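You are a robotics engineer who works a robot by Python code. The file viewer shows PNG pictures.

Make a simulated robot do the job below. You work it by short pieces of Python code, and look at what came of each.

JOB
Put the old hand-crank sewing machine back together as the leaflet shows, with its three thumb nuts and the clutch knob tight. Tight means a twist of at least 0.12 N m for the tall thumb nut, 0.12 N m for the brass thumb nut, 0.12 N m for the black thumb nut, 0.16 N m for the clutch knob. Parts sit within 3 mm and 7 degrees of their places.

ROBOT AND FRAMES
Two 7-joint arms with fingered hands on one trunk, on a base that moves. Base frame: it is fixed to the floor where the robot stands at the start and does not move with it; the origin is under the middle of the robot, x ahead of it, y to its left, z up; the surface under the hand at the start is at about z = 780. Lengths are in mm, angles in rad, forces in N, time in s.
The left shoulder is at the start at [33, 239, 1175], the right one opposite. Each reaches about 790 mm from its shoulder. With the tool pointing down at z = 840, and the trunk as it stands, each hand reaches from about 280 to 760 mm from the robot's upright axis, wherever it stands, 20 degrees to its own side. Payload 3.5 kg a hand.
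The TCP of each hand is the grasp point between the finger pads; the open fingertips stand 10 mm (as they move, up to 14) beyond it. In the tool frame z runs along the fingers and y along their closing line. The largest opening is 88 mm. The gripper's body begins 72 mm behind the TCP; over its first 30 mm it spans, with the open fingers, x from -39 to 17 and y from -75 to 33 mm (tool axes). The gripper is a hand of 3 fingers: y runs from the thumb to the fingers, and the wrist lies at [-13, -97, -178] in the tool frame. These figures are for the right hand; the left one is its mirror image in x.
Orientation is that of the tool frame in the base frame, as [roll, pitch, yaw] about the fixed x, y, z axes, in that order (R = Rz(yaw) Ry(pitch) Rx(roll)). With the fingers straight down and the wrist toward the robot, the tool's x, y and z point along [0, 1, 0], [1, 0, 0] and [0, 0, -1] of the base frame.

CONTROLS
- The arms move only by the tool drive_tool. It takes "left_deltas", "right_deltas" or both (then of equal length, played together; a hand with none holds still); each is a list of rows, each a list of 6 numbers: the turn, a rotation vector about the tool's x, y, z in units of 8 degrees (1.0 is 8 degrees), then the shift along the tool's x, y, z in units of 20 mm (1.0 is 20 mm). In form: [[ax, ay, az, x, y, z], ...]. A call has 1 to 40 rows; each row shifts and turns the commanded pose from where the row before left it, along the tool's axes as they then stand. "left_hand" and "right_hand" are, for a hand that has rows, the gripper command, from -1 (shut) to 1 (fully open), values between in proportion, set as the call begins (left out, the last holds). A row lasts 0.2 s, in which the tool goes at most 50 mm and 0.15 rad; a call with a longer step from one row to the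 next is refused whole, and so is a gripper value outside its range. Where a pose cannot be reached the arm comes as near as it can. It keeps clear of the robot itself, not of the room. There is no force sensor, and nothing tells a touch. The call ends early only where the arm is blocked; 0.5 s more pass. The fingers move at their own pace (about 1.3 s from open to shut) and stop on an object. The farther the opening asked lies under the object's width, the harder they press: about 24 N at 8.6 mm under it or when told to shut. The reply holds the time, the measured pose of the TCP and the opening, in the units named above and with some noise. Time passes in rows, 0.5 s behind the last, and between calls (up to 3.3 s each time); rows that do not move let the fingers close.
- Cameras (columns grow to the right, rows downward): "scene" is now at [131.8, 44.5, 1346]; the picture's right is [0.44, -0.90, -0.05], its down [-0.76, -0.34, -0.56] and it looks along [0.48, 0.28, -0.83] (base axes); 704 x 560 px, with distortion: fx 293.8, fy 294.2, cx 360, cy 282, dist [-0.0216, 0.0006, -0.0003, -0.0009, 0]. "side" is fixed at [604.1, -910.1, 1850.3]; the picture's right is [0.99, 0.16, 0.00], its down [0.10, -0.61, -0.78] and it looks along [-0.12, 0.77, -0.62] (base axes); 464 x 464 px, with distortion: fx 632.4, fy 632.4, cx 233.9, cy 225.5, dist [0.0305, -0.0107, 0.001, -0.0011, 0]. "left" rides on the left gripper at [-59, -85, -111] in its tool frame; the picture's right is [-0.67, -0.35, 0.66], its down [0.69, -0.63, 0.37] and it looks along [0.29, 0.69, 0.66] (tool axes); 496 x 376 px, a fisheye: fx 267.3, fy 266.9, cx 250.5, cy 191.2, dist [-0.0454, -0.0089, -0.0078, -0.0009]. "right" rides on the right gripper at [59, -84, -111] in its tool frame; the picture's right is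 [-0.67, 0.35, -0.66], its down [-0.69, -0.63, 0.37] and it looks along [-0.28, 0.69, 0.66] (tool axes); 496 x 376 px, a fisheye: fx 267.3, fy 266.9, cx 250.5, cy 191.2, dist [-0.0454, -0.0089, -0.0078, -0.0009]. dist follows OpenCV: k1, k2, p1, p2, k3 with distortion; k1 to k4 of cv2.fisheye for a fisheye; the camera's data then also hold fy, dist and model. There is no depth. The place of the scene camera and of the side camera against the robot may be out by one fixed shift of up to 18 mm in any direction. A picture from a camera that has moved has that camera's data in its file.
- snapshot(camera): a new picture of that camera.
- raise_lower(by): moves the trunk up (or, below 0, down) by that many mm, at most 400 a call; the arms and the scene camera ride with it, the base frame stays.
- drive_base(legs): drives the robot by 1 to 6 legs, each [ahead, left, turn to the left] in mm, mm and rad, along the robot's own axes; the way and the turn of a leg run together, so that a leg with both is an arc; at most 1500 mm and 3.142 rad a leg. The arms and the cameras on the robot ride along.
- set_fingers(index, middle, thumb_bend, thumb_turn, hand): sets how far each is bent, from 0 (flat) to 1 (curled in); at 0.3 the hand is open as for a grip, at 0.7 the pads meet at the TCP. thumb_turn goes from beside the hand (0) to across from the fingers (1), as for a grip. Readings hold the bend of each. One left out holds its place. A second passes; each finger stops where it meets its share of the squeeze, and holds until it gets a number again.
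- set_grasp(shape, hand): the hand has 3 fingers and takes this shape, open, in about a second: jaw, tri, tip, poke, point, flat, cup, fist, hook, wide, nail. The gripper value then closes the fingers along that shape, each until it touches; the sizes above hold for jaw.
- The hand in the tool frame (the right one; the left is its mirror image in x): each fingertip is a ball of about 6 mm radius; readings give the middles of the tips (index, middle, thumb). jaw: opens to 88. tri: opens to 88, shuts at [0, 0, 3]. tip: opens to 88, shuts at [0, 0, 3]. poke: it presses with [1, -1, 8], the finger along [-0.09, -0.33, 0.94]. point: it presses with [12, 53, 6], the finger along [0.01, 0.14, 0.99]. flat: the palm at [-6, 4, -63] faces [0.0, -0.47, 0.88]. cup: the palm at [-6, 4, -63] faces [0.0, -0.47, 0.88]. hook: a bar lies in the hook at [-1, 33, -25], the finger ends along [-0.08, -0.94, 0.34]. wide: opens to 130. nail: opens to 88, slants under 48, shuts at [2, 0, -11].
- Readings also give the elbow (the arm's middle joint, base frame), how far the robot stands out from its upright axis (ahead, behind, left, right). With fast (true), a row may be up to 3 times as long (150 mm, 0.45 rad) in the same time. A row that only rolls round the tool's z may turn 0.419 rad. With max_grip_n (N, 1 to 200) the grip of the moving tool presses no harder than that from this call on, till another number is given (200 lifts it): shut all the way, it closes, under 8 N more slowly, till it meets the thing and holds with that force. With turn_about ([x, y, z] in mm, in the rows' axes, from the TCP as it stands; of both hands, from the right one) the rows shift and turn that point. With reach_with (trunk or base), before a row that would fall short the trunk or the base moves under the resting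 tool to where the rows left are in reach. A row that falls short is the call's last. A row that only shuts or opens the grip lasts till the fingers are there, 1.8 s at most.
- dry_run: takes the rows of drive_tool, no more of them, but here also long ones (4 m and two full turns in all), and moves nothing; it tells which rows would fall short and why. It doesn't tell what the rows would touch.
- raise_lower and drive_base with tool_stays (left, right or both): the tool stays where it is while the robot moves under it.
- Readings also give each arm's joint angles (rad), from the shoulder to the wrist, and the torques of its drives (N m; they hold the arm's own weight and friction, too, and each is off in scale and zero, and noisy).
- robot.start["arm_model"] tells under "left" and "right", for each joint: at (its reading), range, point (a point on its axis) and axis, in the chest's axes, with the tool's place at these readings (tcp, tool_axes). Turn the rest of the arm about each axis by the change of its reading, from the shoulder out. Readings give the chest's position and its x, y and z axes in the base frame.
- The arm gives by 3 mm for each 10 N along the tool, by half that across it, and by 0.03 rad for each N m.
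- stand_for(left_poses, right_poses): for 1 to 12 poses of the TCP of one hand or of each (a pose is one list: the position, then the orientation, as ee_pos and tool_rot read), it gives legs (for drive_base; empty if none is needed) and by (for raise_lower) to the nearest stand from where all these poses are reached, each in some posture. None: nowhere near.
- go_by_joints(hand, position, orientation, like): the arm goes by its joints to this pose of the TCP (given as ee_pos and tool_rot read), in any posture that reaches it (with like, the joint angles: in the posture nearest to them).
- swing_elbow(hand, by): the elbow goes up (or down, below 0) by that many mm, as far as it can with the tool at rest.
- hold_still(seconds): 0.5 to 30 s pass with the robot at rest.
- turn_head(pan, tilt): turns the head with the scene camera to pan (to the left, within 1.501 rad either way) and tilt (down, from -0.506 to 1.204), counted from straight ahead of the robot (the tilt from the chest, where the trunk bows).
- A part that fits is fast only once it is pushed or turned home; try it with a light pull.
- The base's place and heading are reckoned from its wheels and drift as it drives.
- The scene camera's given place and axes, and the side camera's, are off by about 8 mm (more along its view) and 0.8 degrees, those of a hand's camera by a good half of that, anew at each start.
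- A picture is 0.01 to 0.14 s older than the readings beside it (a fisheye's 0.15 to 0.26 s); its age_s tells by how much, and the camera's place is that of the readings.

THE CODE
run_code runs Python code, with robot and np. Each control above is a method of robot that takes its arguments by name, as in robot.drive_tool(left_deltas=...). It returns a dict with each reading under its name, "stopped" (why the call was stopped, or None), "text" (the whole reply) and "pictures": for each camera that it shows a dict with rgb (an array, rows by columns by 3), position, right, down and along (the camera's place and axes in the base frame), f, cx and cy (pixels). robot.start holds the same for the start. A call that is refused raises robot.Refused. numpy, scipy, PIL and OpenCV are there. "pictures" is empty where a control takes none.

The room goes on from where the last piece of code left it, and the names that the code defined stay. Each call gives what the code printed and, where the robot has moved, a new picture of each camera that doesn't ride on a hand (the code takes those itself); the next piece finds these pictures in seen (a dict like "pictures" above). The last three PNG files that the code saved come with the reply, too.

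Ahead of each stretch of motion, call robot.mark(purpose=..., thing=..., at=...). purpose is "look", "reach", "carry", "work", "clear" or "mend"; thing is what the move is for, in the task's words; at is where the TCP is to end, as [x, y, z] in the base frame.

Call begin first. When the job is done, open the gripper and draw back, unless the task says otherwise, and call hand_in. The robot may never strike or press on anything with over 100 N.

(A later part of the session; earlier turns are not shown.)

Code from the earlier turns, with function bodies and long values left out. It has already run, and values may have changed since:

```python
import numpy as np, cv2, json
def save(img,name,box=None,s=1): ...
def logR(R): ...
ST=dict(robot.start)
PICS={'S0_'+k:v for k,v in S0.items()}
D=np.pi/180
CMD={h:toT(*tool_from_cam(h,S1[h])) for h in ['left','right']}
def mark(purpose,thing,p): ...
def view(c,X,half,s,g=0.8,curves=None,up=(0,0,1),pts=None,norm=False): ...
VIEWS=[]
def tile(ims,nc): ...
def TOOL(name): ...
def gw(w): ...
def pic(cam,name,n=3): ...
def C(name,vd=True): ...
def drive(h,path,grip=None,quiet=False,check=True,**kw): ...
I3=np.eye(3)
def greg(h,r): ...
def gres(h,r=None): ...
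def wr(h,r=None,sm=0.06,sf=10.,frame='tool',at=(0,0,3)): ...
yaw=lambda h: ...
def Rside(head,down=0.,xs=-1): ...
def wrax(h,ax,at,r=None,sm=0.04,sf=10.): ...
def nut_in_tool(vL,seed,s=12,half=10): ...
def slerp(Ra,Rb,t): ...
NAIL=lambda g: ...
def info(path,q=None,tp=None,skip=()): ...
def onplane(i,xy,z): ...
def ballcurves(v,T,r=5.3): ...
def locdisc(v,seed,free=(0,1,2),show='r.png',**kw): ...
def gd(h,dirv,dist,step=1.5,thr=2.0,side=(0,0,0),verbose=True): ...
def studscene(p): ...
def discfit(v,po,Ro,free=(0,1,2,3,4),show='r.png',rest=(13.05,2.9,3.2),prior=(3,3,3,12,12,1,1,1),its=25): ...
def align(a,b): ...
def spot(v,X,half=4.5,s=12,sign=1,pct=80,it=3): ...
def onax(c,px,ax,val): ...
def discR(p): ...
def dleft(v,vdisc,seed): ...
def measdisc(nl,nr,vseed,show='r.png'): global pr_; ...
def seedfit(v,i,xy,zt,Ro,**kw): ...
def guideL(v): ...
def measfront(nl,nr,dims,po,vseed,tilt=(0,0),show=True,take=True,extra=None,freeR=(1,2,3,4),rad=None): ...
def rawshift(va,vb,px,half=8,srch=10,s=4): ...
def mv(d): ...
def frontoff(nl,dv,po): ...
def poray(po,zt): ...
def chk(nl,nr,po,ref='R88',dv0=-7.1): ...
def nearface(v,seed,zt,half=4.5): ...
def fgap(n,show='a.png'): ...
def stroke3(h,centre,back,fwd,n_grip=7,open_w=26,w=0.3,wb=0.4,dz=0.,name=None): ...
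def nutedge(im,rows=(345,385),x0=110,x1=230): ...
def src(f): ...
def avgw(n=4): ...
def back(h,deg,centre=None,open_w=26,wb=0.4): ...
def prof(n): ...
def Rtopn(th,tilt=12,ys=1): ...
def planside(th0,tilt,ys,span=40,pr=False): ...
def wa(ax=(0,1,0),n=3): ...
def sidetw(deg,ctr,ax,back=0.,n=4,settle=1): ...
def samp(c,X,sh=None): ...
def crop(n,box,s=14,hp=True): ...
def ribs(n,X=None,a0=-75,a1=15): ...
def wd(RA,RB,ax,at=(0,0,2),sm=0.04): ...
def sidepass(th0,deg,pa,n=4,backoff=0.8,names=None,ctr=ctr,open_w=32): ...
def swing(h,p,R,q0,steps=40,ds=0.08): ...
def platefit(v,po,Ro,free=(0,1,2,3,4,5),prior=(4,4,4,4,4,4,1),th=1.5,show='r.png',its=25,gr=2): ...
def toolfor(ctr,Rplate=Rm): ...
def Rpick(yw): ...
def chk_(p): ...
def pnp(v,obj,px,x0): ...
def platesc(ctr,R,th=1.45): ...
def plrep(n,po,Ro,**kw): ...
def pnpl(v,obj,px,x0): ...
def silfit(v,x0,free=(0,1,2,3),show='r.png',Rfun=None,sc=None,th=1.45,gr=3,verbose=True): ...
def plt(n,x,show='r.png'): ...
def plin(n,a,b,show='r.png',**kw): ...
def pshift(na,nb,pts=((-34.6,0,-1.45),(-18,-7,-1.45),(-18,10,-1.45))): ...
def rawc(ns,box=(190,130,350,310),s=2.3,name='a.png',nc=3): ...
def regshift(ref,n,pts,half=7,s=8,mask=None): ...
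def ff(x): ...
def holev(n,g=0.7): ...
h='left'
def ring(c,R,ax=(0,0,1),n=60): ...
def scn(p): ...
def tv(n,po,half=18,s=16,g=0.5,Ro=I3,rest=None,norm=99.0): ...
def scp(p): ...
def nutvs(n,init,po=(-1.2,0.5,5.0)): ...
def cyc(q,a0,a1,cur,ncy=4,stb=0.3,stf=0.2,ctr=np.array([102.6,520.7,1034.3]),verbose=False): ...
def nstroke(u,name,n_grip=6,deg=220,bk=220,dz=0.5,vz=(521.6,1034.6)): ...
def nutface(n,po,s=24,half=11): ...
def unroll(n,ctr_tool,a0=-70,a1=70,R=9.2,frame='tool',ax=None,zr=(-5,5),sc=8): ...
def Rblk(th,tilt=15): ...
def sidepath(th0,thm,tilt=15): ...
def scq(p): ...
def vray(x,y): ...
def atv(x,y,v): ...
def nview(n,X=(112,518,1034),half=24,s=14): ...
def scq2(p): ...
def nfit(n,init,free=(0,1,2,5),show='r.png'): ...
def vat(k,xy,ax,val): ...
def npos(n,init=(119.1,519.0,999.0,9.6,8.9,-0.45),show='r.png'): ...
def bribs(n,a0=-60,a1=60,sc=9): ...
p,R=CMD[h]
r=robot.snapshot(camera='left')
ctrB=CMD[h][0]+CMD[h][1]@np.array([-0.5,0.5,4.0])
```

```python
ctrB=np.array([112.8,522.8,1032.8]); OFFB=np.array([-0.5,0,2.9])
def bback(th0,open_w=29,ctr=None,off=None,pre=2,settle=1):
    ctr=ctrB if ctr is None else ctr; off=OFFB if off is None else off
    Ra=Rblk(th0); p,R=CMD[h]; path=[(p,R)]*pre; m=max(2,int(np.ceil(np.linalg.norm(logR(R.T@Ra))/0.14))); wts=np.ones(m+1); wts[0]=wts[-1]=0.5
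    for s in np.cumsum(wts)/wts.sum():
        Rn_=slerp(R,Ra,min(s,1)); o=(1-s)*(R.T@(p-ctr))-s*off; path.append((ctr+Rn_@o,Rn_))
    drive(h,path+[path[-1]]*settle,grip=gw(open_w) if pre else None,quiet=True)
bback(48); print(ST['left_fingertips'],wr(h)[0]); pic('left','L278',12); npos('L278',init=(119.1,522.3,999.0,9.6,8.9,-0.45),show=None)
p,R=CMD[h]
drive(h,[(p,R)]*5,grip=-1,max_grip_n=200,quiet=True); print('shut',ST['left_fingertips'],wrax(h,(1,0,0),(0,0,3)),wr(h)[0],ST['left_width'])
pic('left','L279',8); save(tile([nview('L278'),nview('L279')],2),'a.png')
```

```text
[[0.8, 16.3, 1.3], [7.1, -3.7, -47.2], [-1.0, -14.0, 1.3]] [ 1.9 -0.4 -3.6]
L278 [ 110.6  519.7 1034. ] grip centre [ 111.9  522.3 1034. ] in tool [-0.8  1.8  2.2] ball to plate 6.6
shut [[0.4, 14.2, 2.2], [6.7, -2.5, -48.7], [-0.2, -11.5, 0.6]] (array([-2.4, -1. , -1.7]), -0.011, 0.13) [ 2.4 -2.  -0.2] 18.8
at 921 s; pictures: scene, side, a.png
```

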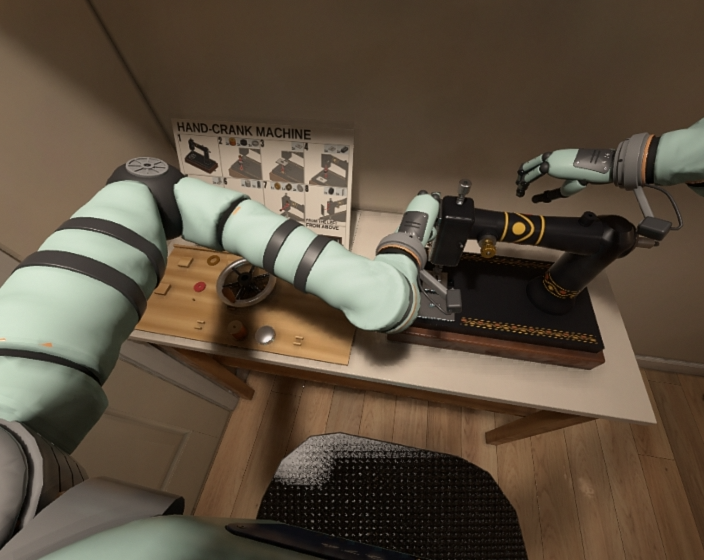

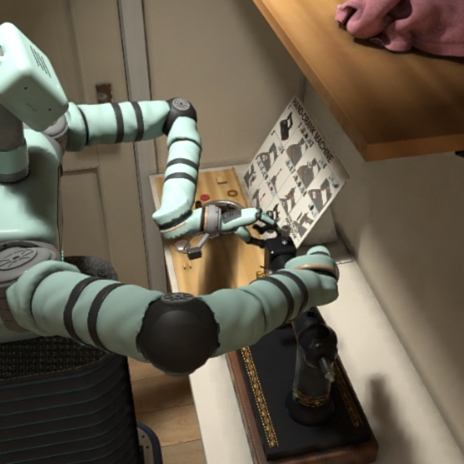

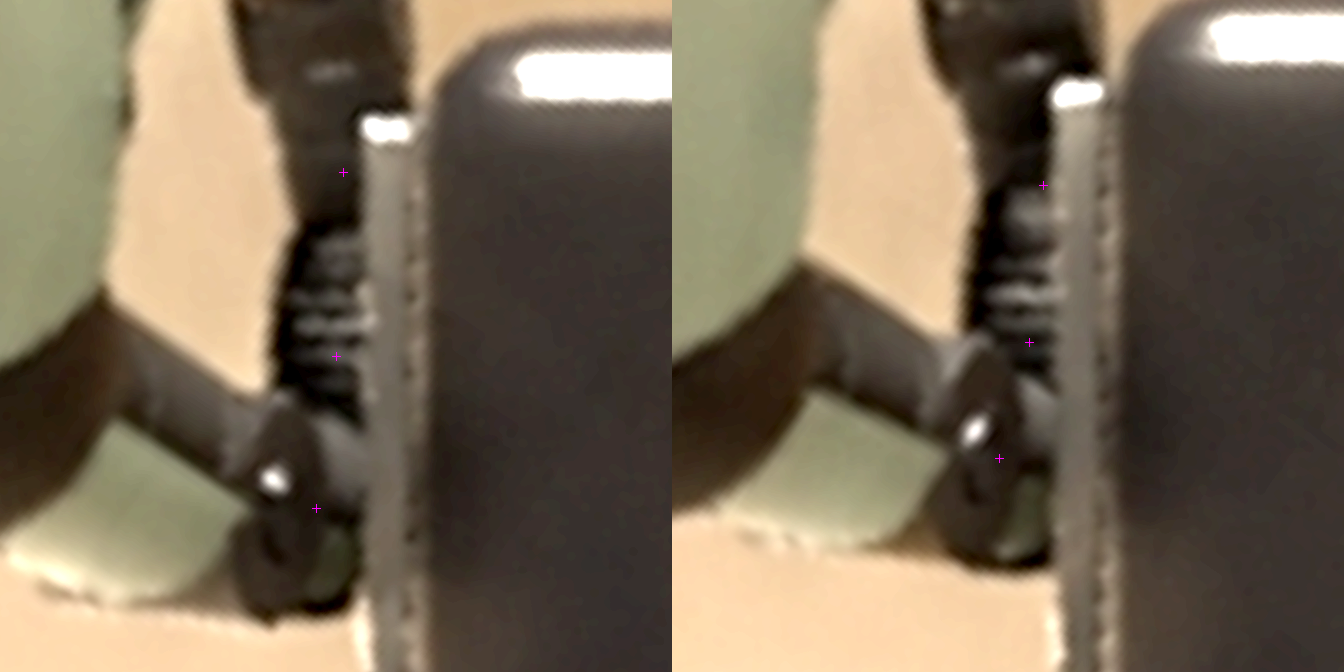

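```python
sidetw(42,ctrB,(1,0,0),back=0.0,n=6,settle=0); print('tw',ST['left_fingertips'],wrax(h,(1,0,0),(0,0,3)),wr(h)[0],ST['left_width'],ST['left_bend'],ST['left_joint angles'])
pic('left','L280',10); save(tile([nview('L279'),nview('L280')],2),'a.png')
```

```text
tw [[-1.3, 12.9, 2.2], [7.2, -3.1, -45.6], [1.4, -11.8, 0.5]] (array([-2.8, -7.9,  0.1]), -0.098, 0.123) [ 0.5 -0.3 -8.1] 21.4 [0.64, 0.98, 0.62, 1.0] [1.237, 0.518, -1.728, 1.812, 1.253, 2.131, -1.888]
at 923 s; pictures: scene, side, a.png
```

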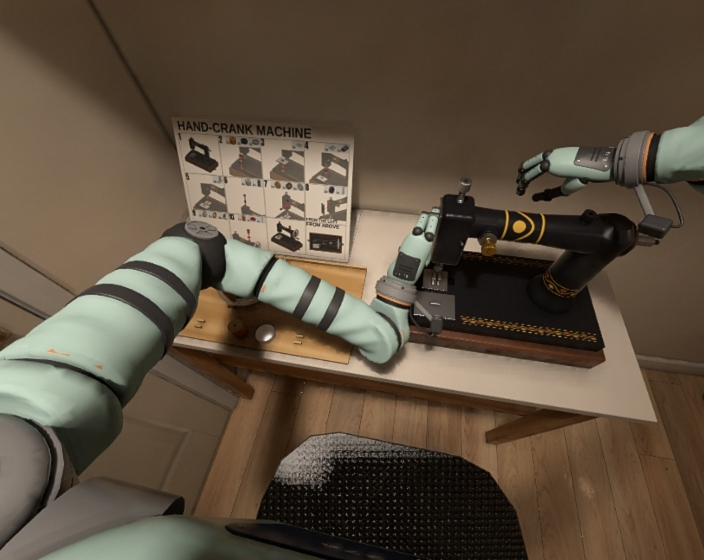

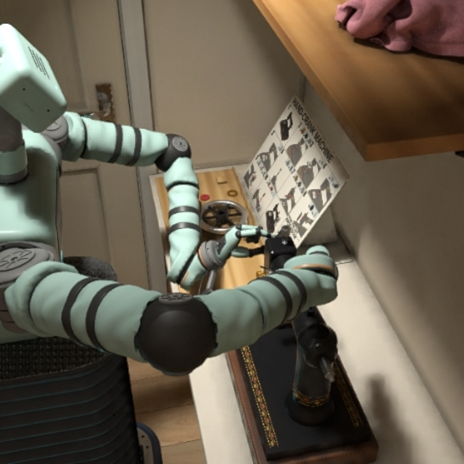

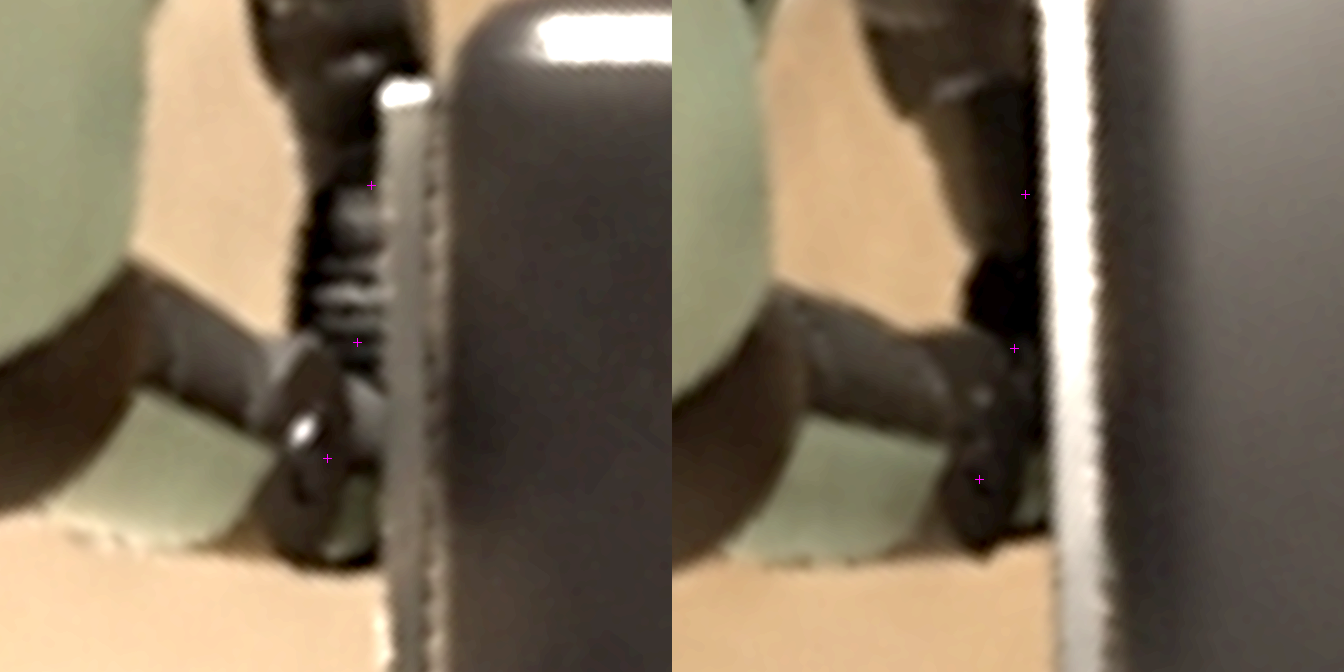

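```python
bback(48,open_w=31,ctr=ctrB+[-0.7,0,0],settle=2); print(ST['left_fingertips'],wr(h)[0]); pic('left','L281',14)
def npos2(n,v=522.0,show=None):
    """nut centre from the plate's top corner and front edge (the nut itself may be hidden)"""
    def sc(p): return [('b',np.array([p[0],v,p[1]]),I3,(1.45,21.65,51.95),'pl')]
    return None
def topc(n):
    im=view(n,[118.5,500,1051],6,20,g=1.0).astype(float).mean(2); k=len(VIEWS)-1
    w_=np.clip(im-0.55*im.max(),0,None); yy,xx=np.mgrid[:im.shape[0],:im.shape[1]]; return vat(k,((w_*xx).sum()/w_.sum(),(w_*yy).sum()/w_.sum()),1,500.3)
def bribs2(n,a0=-60,a1=50,sc=10,dz=None):
    t=topc(n); nm=np.array([t[0]-7.6,522.0,t[2]-17.1]); c=C(n); cf=dict(c); cf['rgb']=c['rgb'].astype(np.float32)
    an=np.arange(a0,a1,1/sc)*D; uu=np.arange(-3.5,4,1/12.)
    P=nm+np.stack(np.broadcast_arrays(uu[:,None],-9.3*np.cos(an)[None],-9.3*np.sin(an)[None]),-1); s=samp(cf,P).mean(2)+6
    s=(s/cv2.GaussianBlur(s,(0,0),sigmaX=6*sc,sigmaY=1)-1)*400+128; o=np.repeat(np.clip(s,0,255).astype(np.uint8)[...,None],3,2).copy()
    for a in range(a0,a1,10): cv2.line(o,(int((a-a0)*sc),0),(int((a-a0)*sc),6),(0,255,255),1)
    cv2.putText(o,n,(2,20),0,.5,(255,0,0),1); pt,Rt_=TOOL(n); print(n,t.round(1),'nut in tool',((nm-pt)@Rt_).round(1)); return o
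save(tile([bribs2(n) for n in ('L273','L274','L276','L277','L278','L279','L281')],1),'b.png'); save(nview('L281'),'a.png')
```

```text
[[-0.4, 19.0, 2.1], [7.2, -3.1, -45.6], [0.4, -18.0, 1.2]] [ 1.3 -0.  -2.1]
L273 [ 118.5  500.3 1050.7] nut in tool [-2.1 -0.3  8.3]
L274 [ 118.9  500.3 1048.7] nut in tool [1.1 1.7 6. ]
L276 [ 119.1  500.3 1048.8] nut in tool [1.1 1.9 5.5]
L277 [ 120.   500.3 1050.1] nut in tool [-0.   2.3  7.1]
L278 [ 118.1  500.3 1049.2] nut in tool [0.9 0.1 2.9]
L279 [ 119.4  500.3 1051.5] nut in tool [0.6 0.8 1.7]
L281 [ 118.   500.3 1050.7] nut in tool [-0.4  0.5  0.9]
at 926 s; pictures: scene, side, b.png, a.png
```

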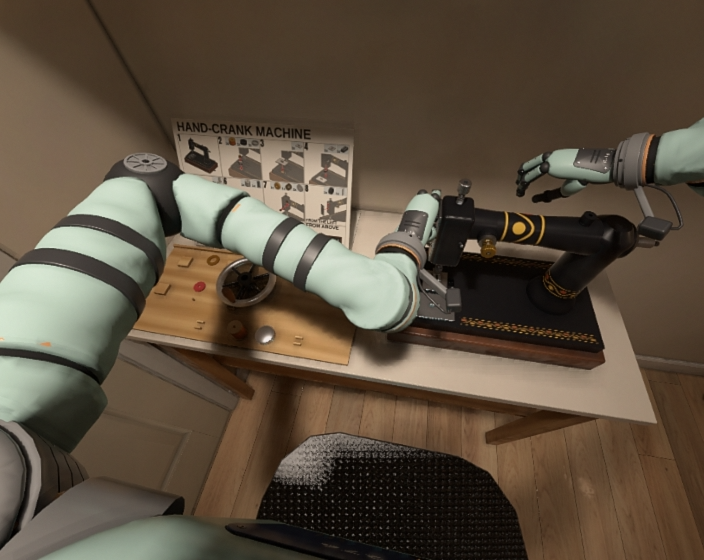

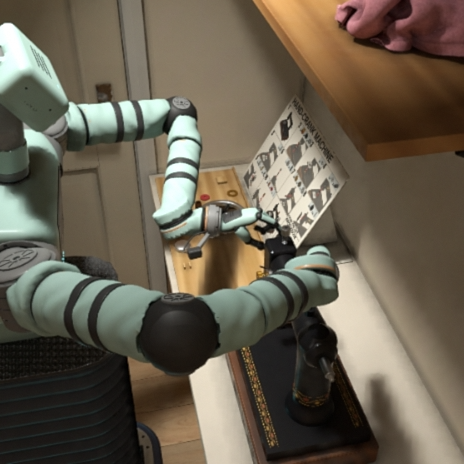

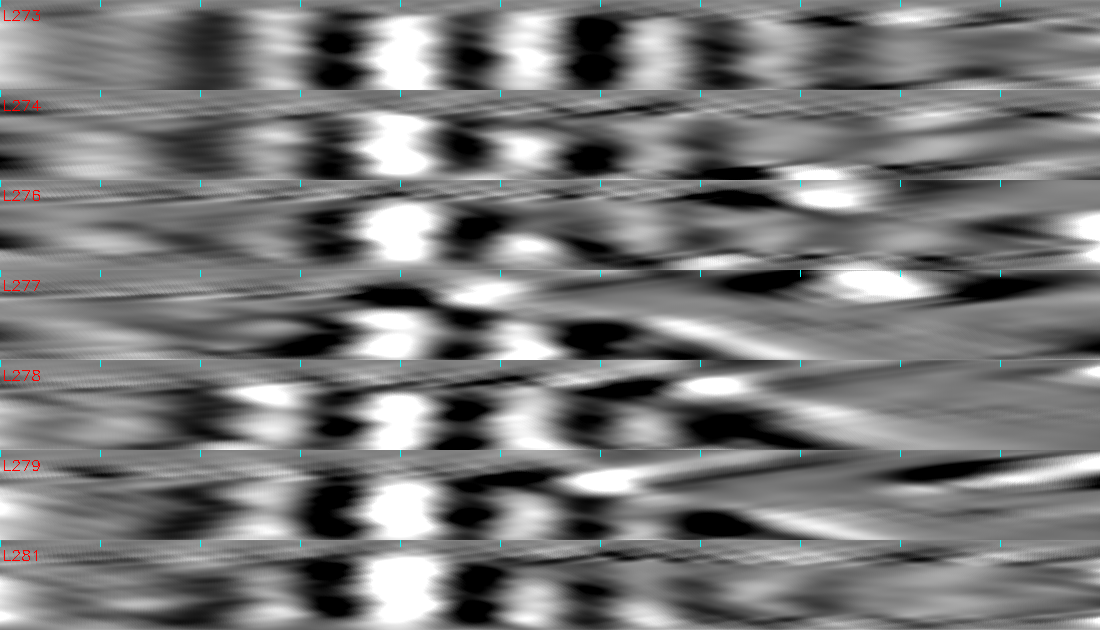

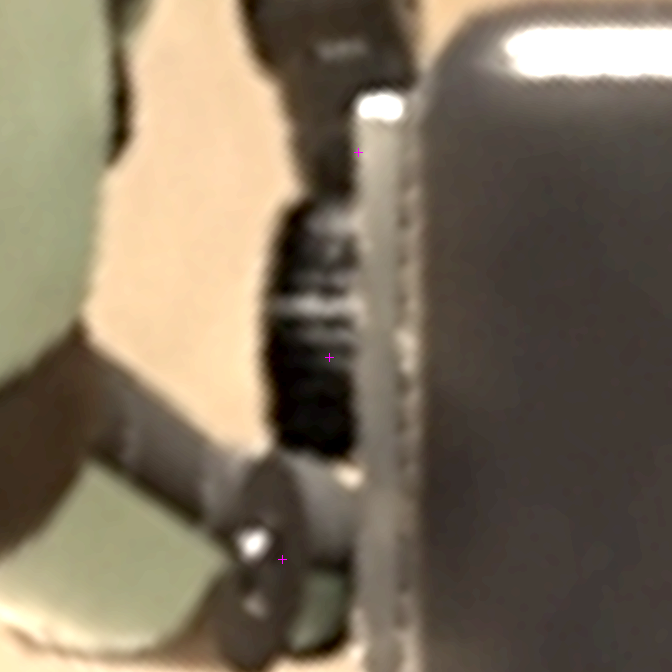

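```python
p,R=CMD[h]; p2=p+np.array([0.5,0,0])-np.array([0,R[1,2],R[2,2]])*1.2
drive(h,[(p2,R)]*6,grip=-1,max_grip_n=200,quiet=True); print('shut',ST['left_fingertips'],wrax(h,(1,0,0),(0,0,3)),wr(h)[0],ST['left_width'])
pic('left','L282',10)
ctrB=p2+R@np.array([-0.5,0.5,2.5]); print(ctrB)
sidetw(11,ctrB,(1,0,0),back=0.0,n=2,settle=0); print('tw',ST['left_fingertips'],wrax(h,(1,0,0),(0,0,3)),wr(h)[0],ST['left_width'],ST['left_joint torques'])
pic('left','L283',10)
save(tile([bribs2(n) for n in ('L281','L282','L283')],1),'b.png'); save(tile([nview('L282'),nview('L283')],2),'a.png')
```

```text
shut [[0.6, 12.8, 3.7], [7.2, -3.1, -45.6], [1.3, -13.1, 1.5]] (array([-2.9,  1. , -1.1]), 0.028, 0.13) [ 3.2 -0.   0.7] 14.2
[ 112.496  521.986 1034.206]
tw [[0.6, 12.8, 3.7], [7.0, -1.6, -49.1], [0.4, -11.4, 2.4]] (array([-0.8,  6.3, -4.1]), -0.204, 0.13) [ 2.7 -0.9  7.4] 13.5 [13.24, 0.74, 6.87, 3.95, -1.53, -0.87, 0.15]
L281 [ 118.   500.3 1050.7] nut in tool [-0.4  0.5  0.9]
L282 [ 118.   500.3 1050.7] nut in tool [ 0.   0.7 -0.1]
L283 [ 119.   500.3 1050.2] nut in tool [-0.5  1.2 -0.5]
at 929 s; pictures: scene, side, b.png, a.png
```

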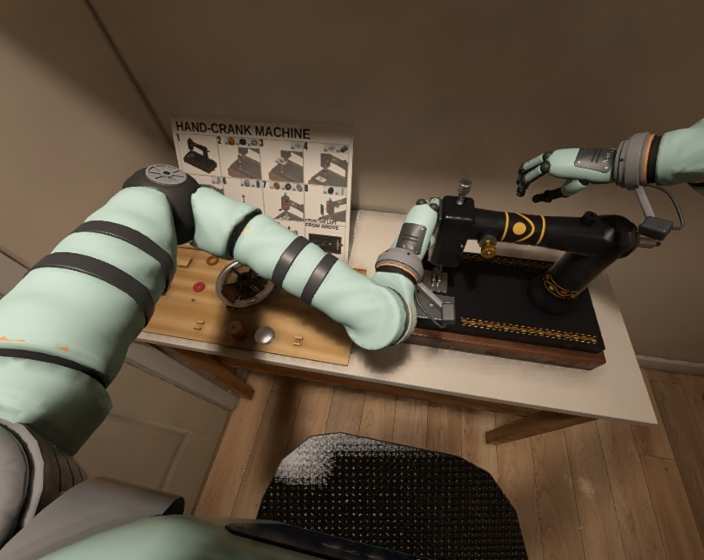

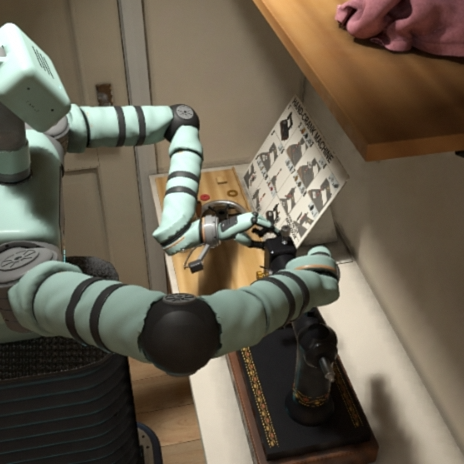

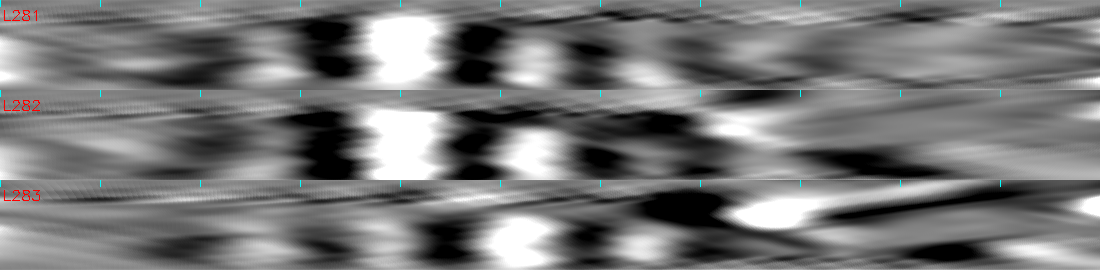

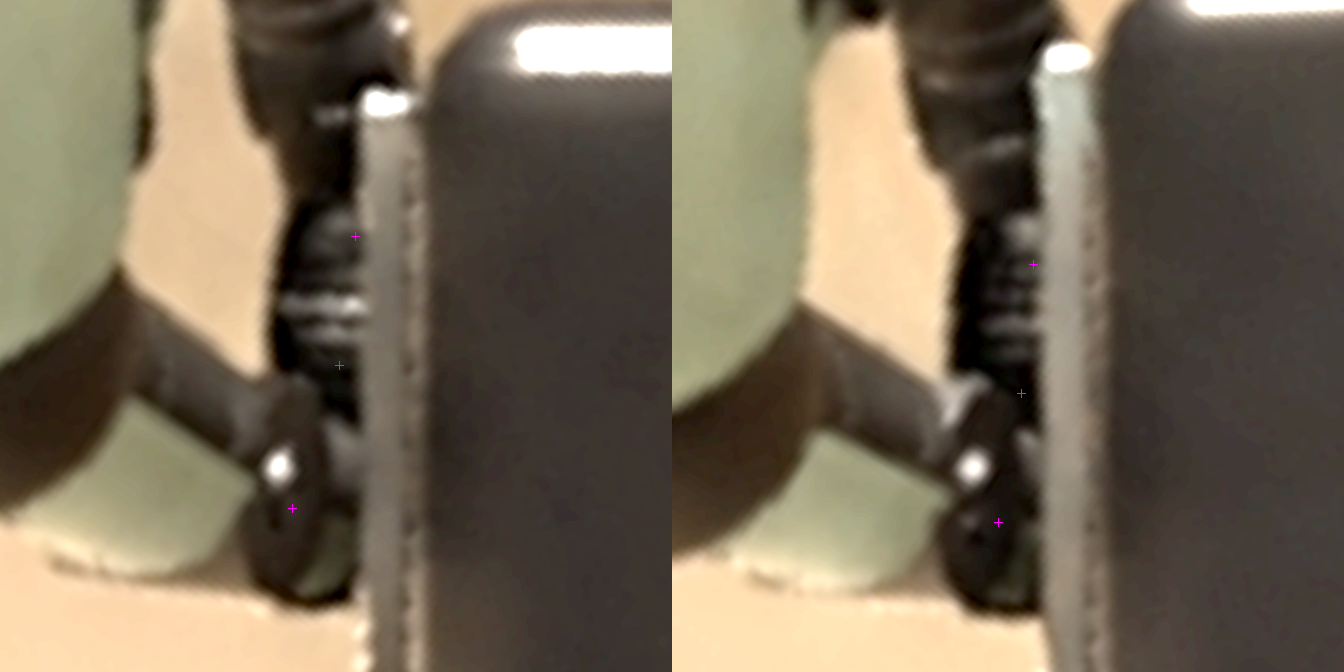

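```python
sidetw(5,ctrB,(1,0,0),back=0.0,n=1,settle=0); print('tw',ST['left_fingertips'],wrax(h,(1,0,0),(0,0,3)),wr(h)[0],ST['left_width'],ST['left_joint torques'])
pic('left','L284',14)
save(tile([bribs2(n) for n in ('L282','L283','L284')],1),'b.png'); save(tile([nview('L283'),nview('L284')],2),'a.png')
for n in ('L281','L282','L283','L284'): print(n,(logR(TOOL(n)[1]@Rblk(48).T)/D).round(1))
```

```text
tw [[0.6, 12.8, 3.7], [7.0, -1.6, -49.1], [-0.9, -9.6, 0.5]] (array([-1.7,  5. , -5.5]), -0.106, 0.129) [ 3.4 -3.1  6.4] 13.2 [13.83, 0.84, 7.41, 3.83, -1.81, -0.99, 0.22]
L282 [ 118.   500.3 1050.7] nut in tool [ 0.   0.7 -0.1]
L283 [ 119.   500.3 1050.2] nut in tool [-0.5  1.2 -0.5]
L284 [ 119.9  500.3 1051.2] nut in tool [-0.9  2.2 -1.2]
L281 [-0.5  0.2 -0.2]
L282 [-0.5  0.2 -0.1]
L283 [10.5  0.3  0.2]
L284 [15.4  0.1  0.1]
at 929 s; pictures: scene, side, b.png, a.png
```

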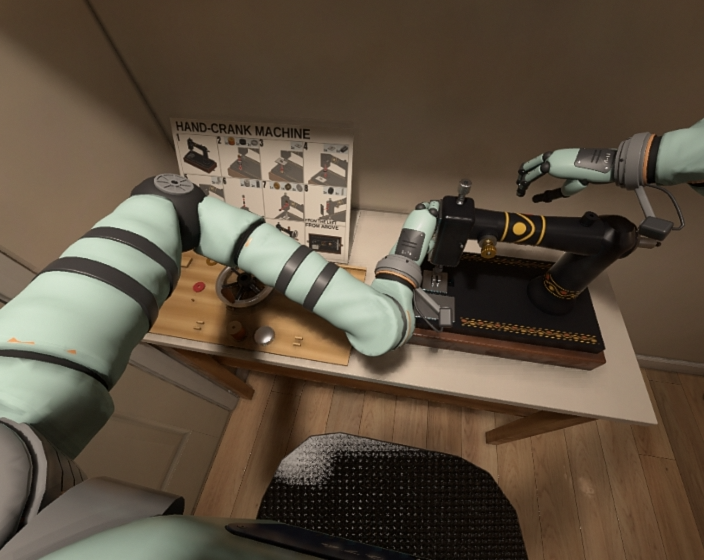

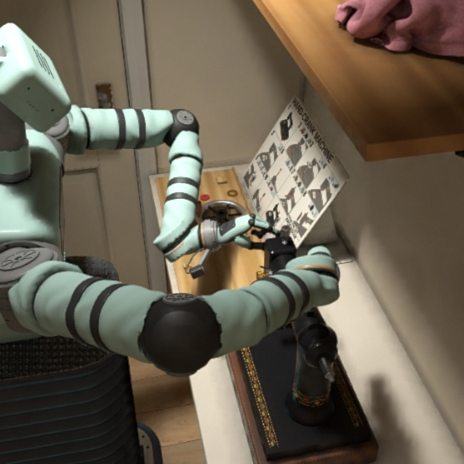

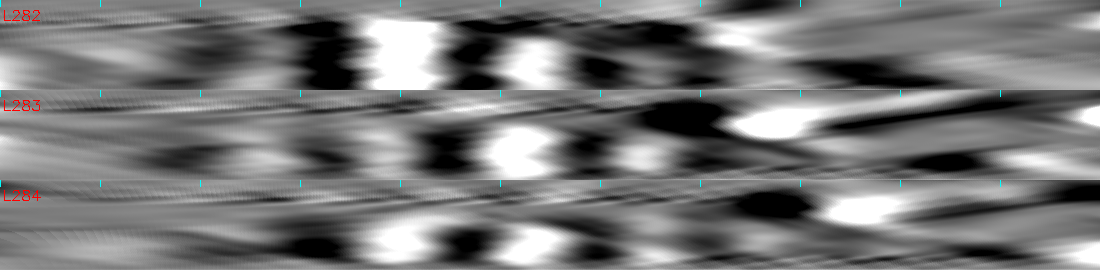

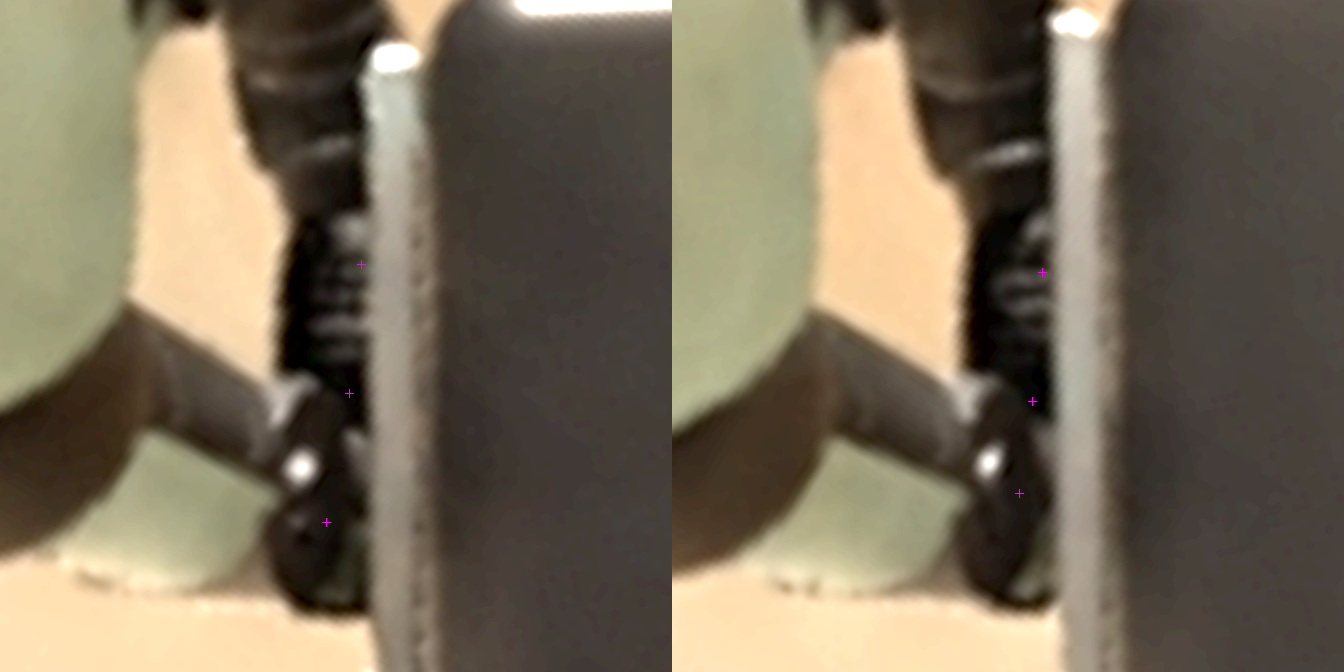

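```python
names=[k for k,c in PICS.items() if c.get('cam')=='left' and 'st' in c and 615<c['st']['clock']<720]
ims=[]
for n in names:
    c=C(n); p,R=c['cmd']; 
    if np.linalg.norm(p-[197,469,1027])<25:
        th=np.degrees(np.arctan2(-R[2,1],R[0,1])); T=c['st']['left_fingertips']
        print(n,c['st']['clock'],'th %.1f'%th,'gap %.1f'%(T[0][1]-T[2][1]),wrax('left',(0,1,0),(0,0,2),r=c['st']))
        try: ims.append(ribs(n)[20:90])
        except Exception as e: print(e)
        cv2.putText(ims[-1],'%s th%.0f'%(n,th),(2,14),0,.5,(255,0,0),1)
save(tile(ims,1),'a.png')
```

```text
L159 623.7 th -4.0 gap 41.7 (array([-1.1, -0.7,  1.4]), 0.063, 0.223)
L160 624.4 th -4.0 gap 41.7 (array([ 0. , -0.4,  0. ]), 0.088, 0.222)
L161 626.8 th -4.0 gap 25.9 (array([  1.8,   1.1, -10.9]), 0.115, 0.222)
L162 628.1 th 18.0 gap 25.8 (array([  0.5,   0.5, -14.1]), 0.006, 0.236)
L163 629.1 th 27.0 gap 26.0 (array([-0.9,  0.9, -6.2]), 0.039, 0.235)
L164 630.0 th 36.0 gap 26.0 (array([-3.7,  2.1, -5.9]), -0.252, 0.231)
L165 630.0 th 36.0 gap 26.0 (array([-3.7,  2.1, -5.9]), -0.252, 0.231)
L166 633.9 th -8.0 gap 43.7 (array([-0.8, -0.4,  0.5]), -0.046, 0.216)
L167 635.2 th -8.0 gap 27.1 (array([-0.2, -0.7, -0.9]), -0.007, 0.217)
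L168 636.2 th 9.0 gap 27.6 (array([ 0.1, -0.5, -3.9]), -0.097, 0.232)
L169 637.2 th 13.0 gap 28.5 (array([ 2.6, -0.4, -2.3]), 0.003, 0.235)
L170 638.0 th 17.0 gap 26.5 (array([ 2.1, -1.5,  4.4]), -0.147, 0.235)
L171 638.5 th 21.0 gap 25.9 (array([-0.2, -0.3,  5.7]), -0.262, 0.236)
L172 654.5 th 21.0 gap 47.0 (array([-0.5,  0.1, -0.5]), -0.089, 0.236)
L173 656.6 th -9.0 gap 47.0 (array([ 1.2, -0. , -0.2]), 0.242, 0.214)
L174 660.7 th 21.0 gap 44.8 (array([-0. , -0. , -0.2]), 0.046, 0.235)
L175 662.1 th -11.0 gap 44.8 (array([ 0.8,  0.2, -0.3]), 0.105, 0.211)
L176 666.4 th 31.0 gap 46.9 (array([-0.3,  0. ,  0.8]), -0.051, 0.232)
at 929 s; pictures: a.png
```

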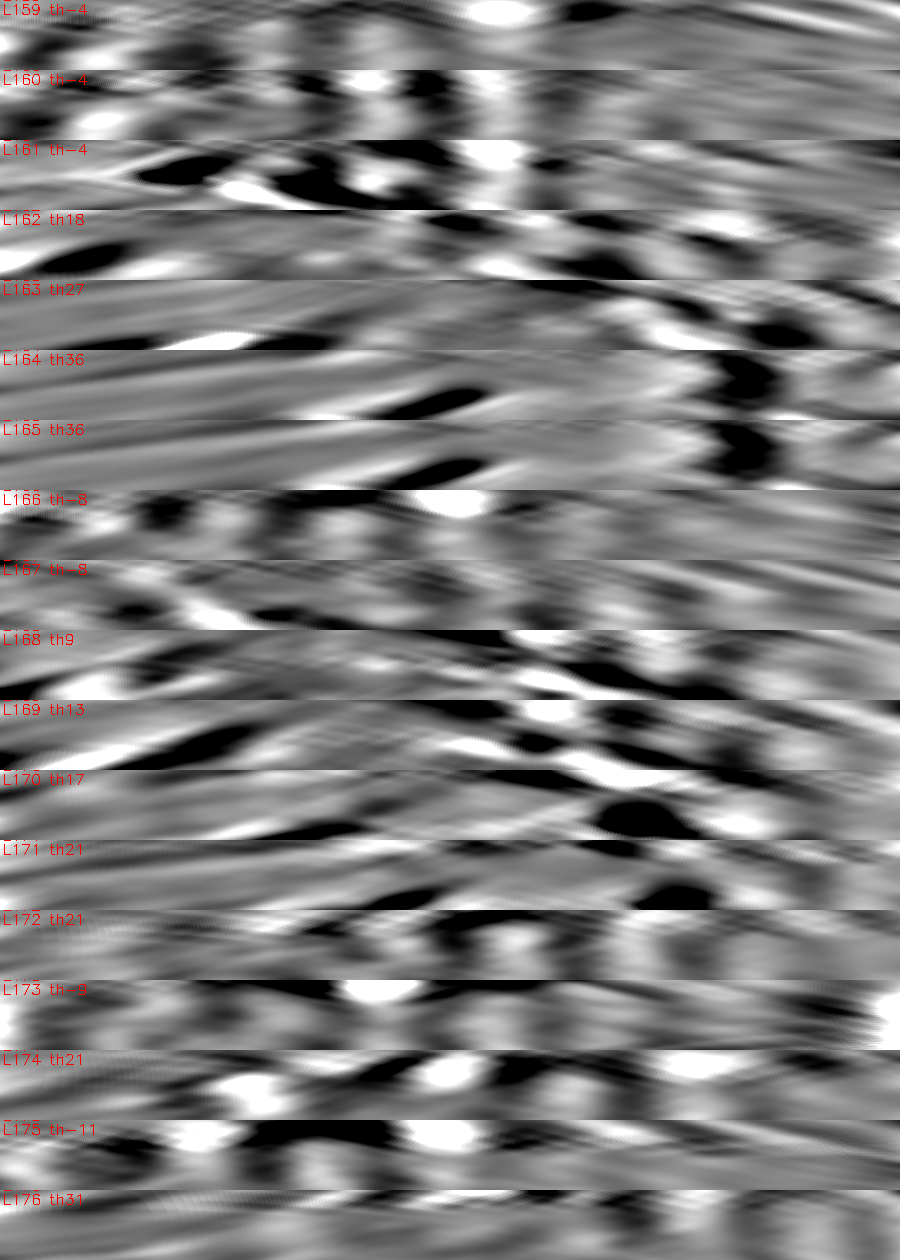

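```python
ctrB=np.array([111.9,520.4,1035.8])
bback(42,open_w=31,ctr=ctrB,off=np.array([-0.3,0.0,2.4]),settle=2); print(ST['left_fingertips'],wr(h)[0],ST['left_joint angles']); pic('left','L285',14)
save(tile([bribs2(n) for n in ('L281','L284','L285')],1),'b.png'); save(nview('L285'),'a.png')
```

```text
[[-1.4, 14.6, 2.9], [6.5, -3.3, -44.3], [-0.4, -15.3, 2.3]] [ 1.1  1.  -2.7] [1.489, 0.684, -1.522, 2.178, 2.477, 1.915, -1.778]
L281 [ 118.   500.3 1050.7] nut in tool [-0.4  0.5  0.9]
L284 [ 119.9  500.3 1051.2] nut in tool [-0.9  2.2 -1.2]
L285 [ 119.6  500.3 1049.9] nut in tool [1.  0.6 5.9]
at 932 s; pictures: scene, side, b.png, a.png
```

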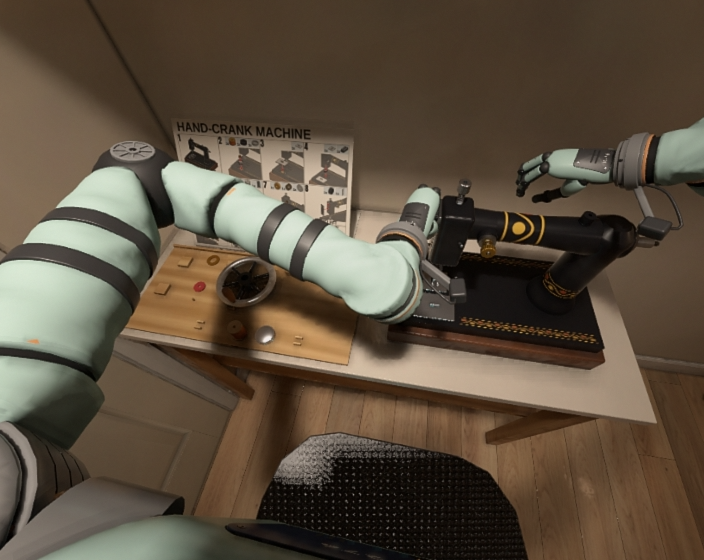

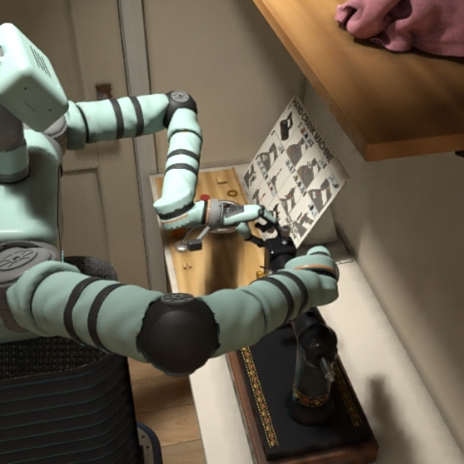

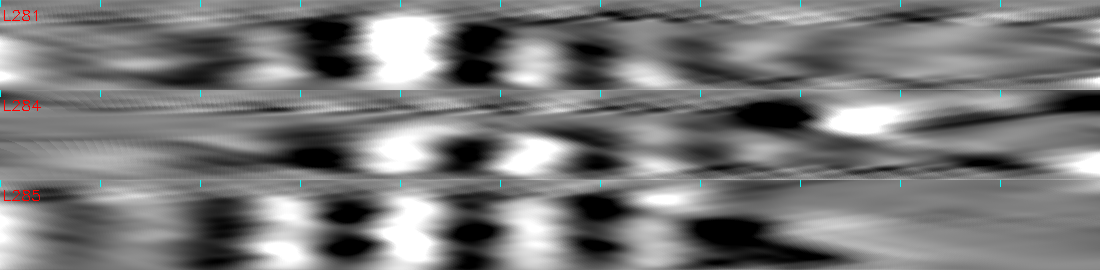

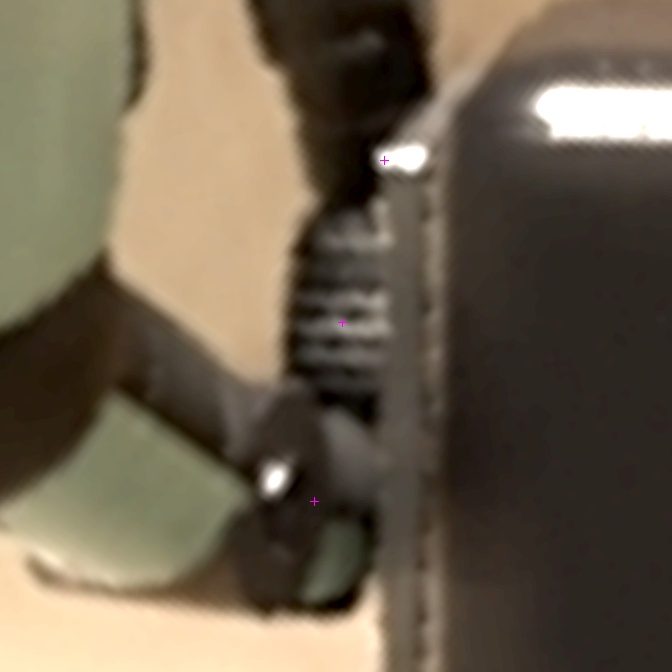

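```python
p,R=CMD[h]; zz=np.array([0,R[1,2],R[2,2]]); zz/=np.linalg.norm(zz); p2=p+zz*2.0+[-0.3,0,0]
drive(h,[(p2,R)]*2,quiet=True)
drive(h,[(p2,R)]*5,grip=-1,max_grip_n=200,quiet=True); print('shut',ST['left_fingertips'],wrax(h,(1,0,0),(0,0,3)),wr(h)[0],ST['left_width'])
pic('left','L286',12)
save(tile([bribs2(n) for n in ('L285','L286')],1),'b.png'); save(nview('L286'),'a.png')
```

```text
shut [[-2.1, 12.6, 2.9], [7.4, -2.5, -40.2], [0.0, -13.1, 1.6]] (array([-4.7,  1.5,  0.1]), -0.332, 0.131) [4.6 0.1 0.4] 15.7
L285 [ 119.6  500.3 1049.9] nut in tool [1.  0.6 5.9]
L286 [ 118.7  500.3 1050.5] nut in tool [-0.6 -0.7  2.3]
at 935 s; pictures: scene, side, b.png, a.png
```

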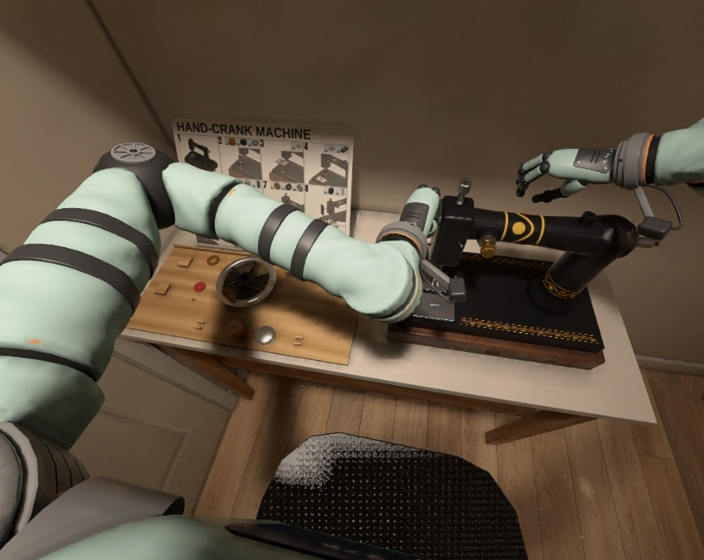

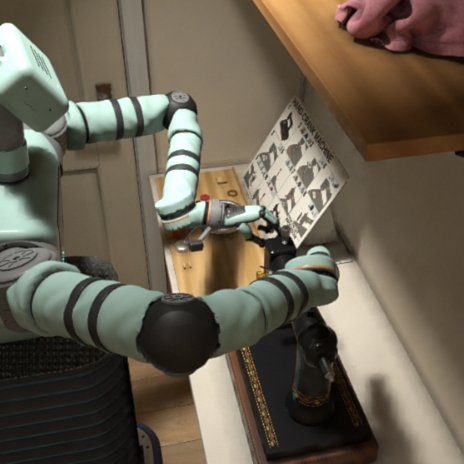

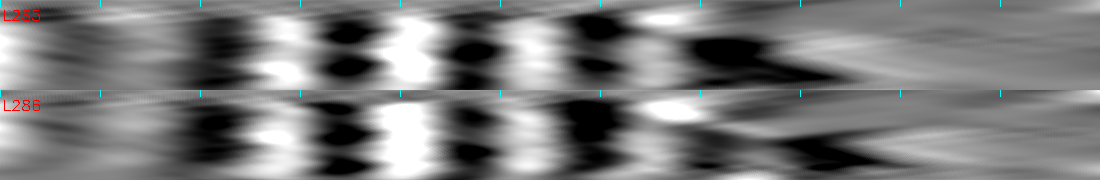

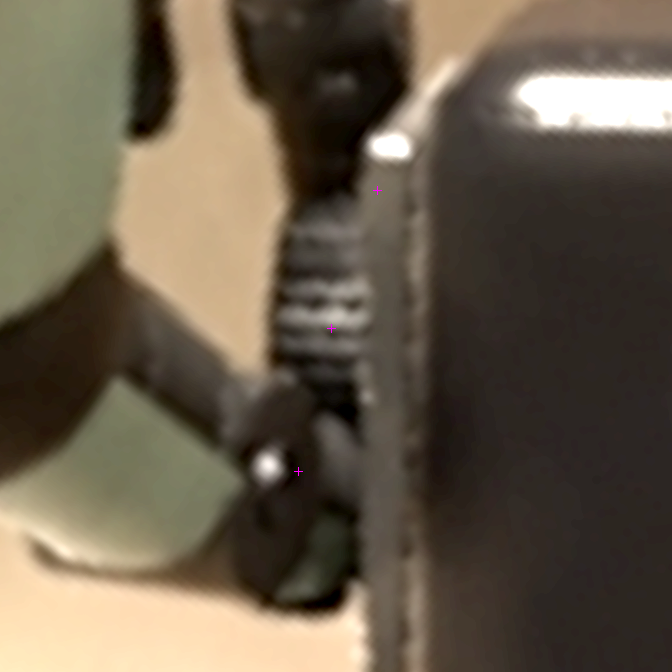

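```python
p,R=CMD[h]; ctrB=p+R@np.array([-0.3,-0.4,2.5]); nm_=['L286']
for i in range(4):
    sidetw(6,ctrB,(1,0,0),back=0.0,n=1,settle=0); T=ST['left_fingertips']; print('tw',T[0],T[2],wrax(h,(1,0,0),(0,0,3))[1],wr(h)[0],ST['left_width'])
    n='L%d'%(287+i); pic('left',n,12); nm_.append(n)
save(tile([bribs2(n) for n in nm_],1),'b.png'); save(tile([nview(n,s=10) for n in nm_[1:]],2),'a.png')
```

```text
tw [-3.1, 13.8, 4.1] [-1.5, -12.9, 2.0] -0.169 [ 4.8  0.7 -0.1] 15.7
tw [0.3, 13.2, 2.8] [-0.5, -13.9, 1.8] 0.003 [ 2.  -0.4  1.2] 15.7
tw [-0.6, 13.3, 3.3] [-0.3, -11.8, 1.6] -0.14 [3.3 0.7 5. ] 15.1
tw [-1.0, 12.3, 3.4] [0.8, -11.8, 1.2] -0.158 [ 3.  -1.   6.5] 13.9
L286 [ 118.7  500.3 1050.5] nut in tool [-0.6 -0.7  2.3]
L287 [ 118.4  500.3 1049.8] nut in tool [-0.9  0.2  2.8]
L288 [ 119.4  500.3 1050.2] nut in tool [-0.9  0.1  1.7]
L289 [ 120.6  500.3 1050.3] nut in tool [-1.8  0.7  0.3]
L290 [ 119.3  500.3 1048.4] nut in tool [-1.3  0.2  0.1]
at 937 s; pictures: scene, side, b.png, a.png
```

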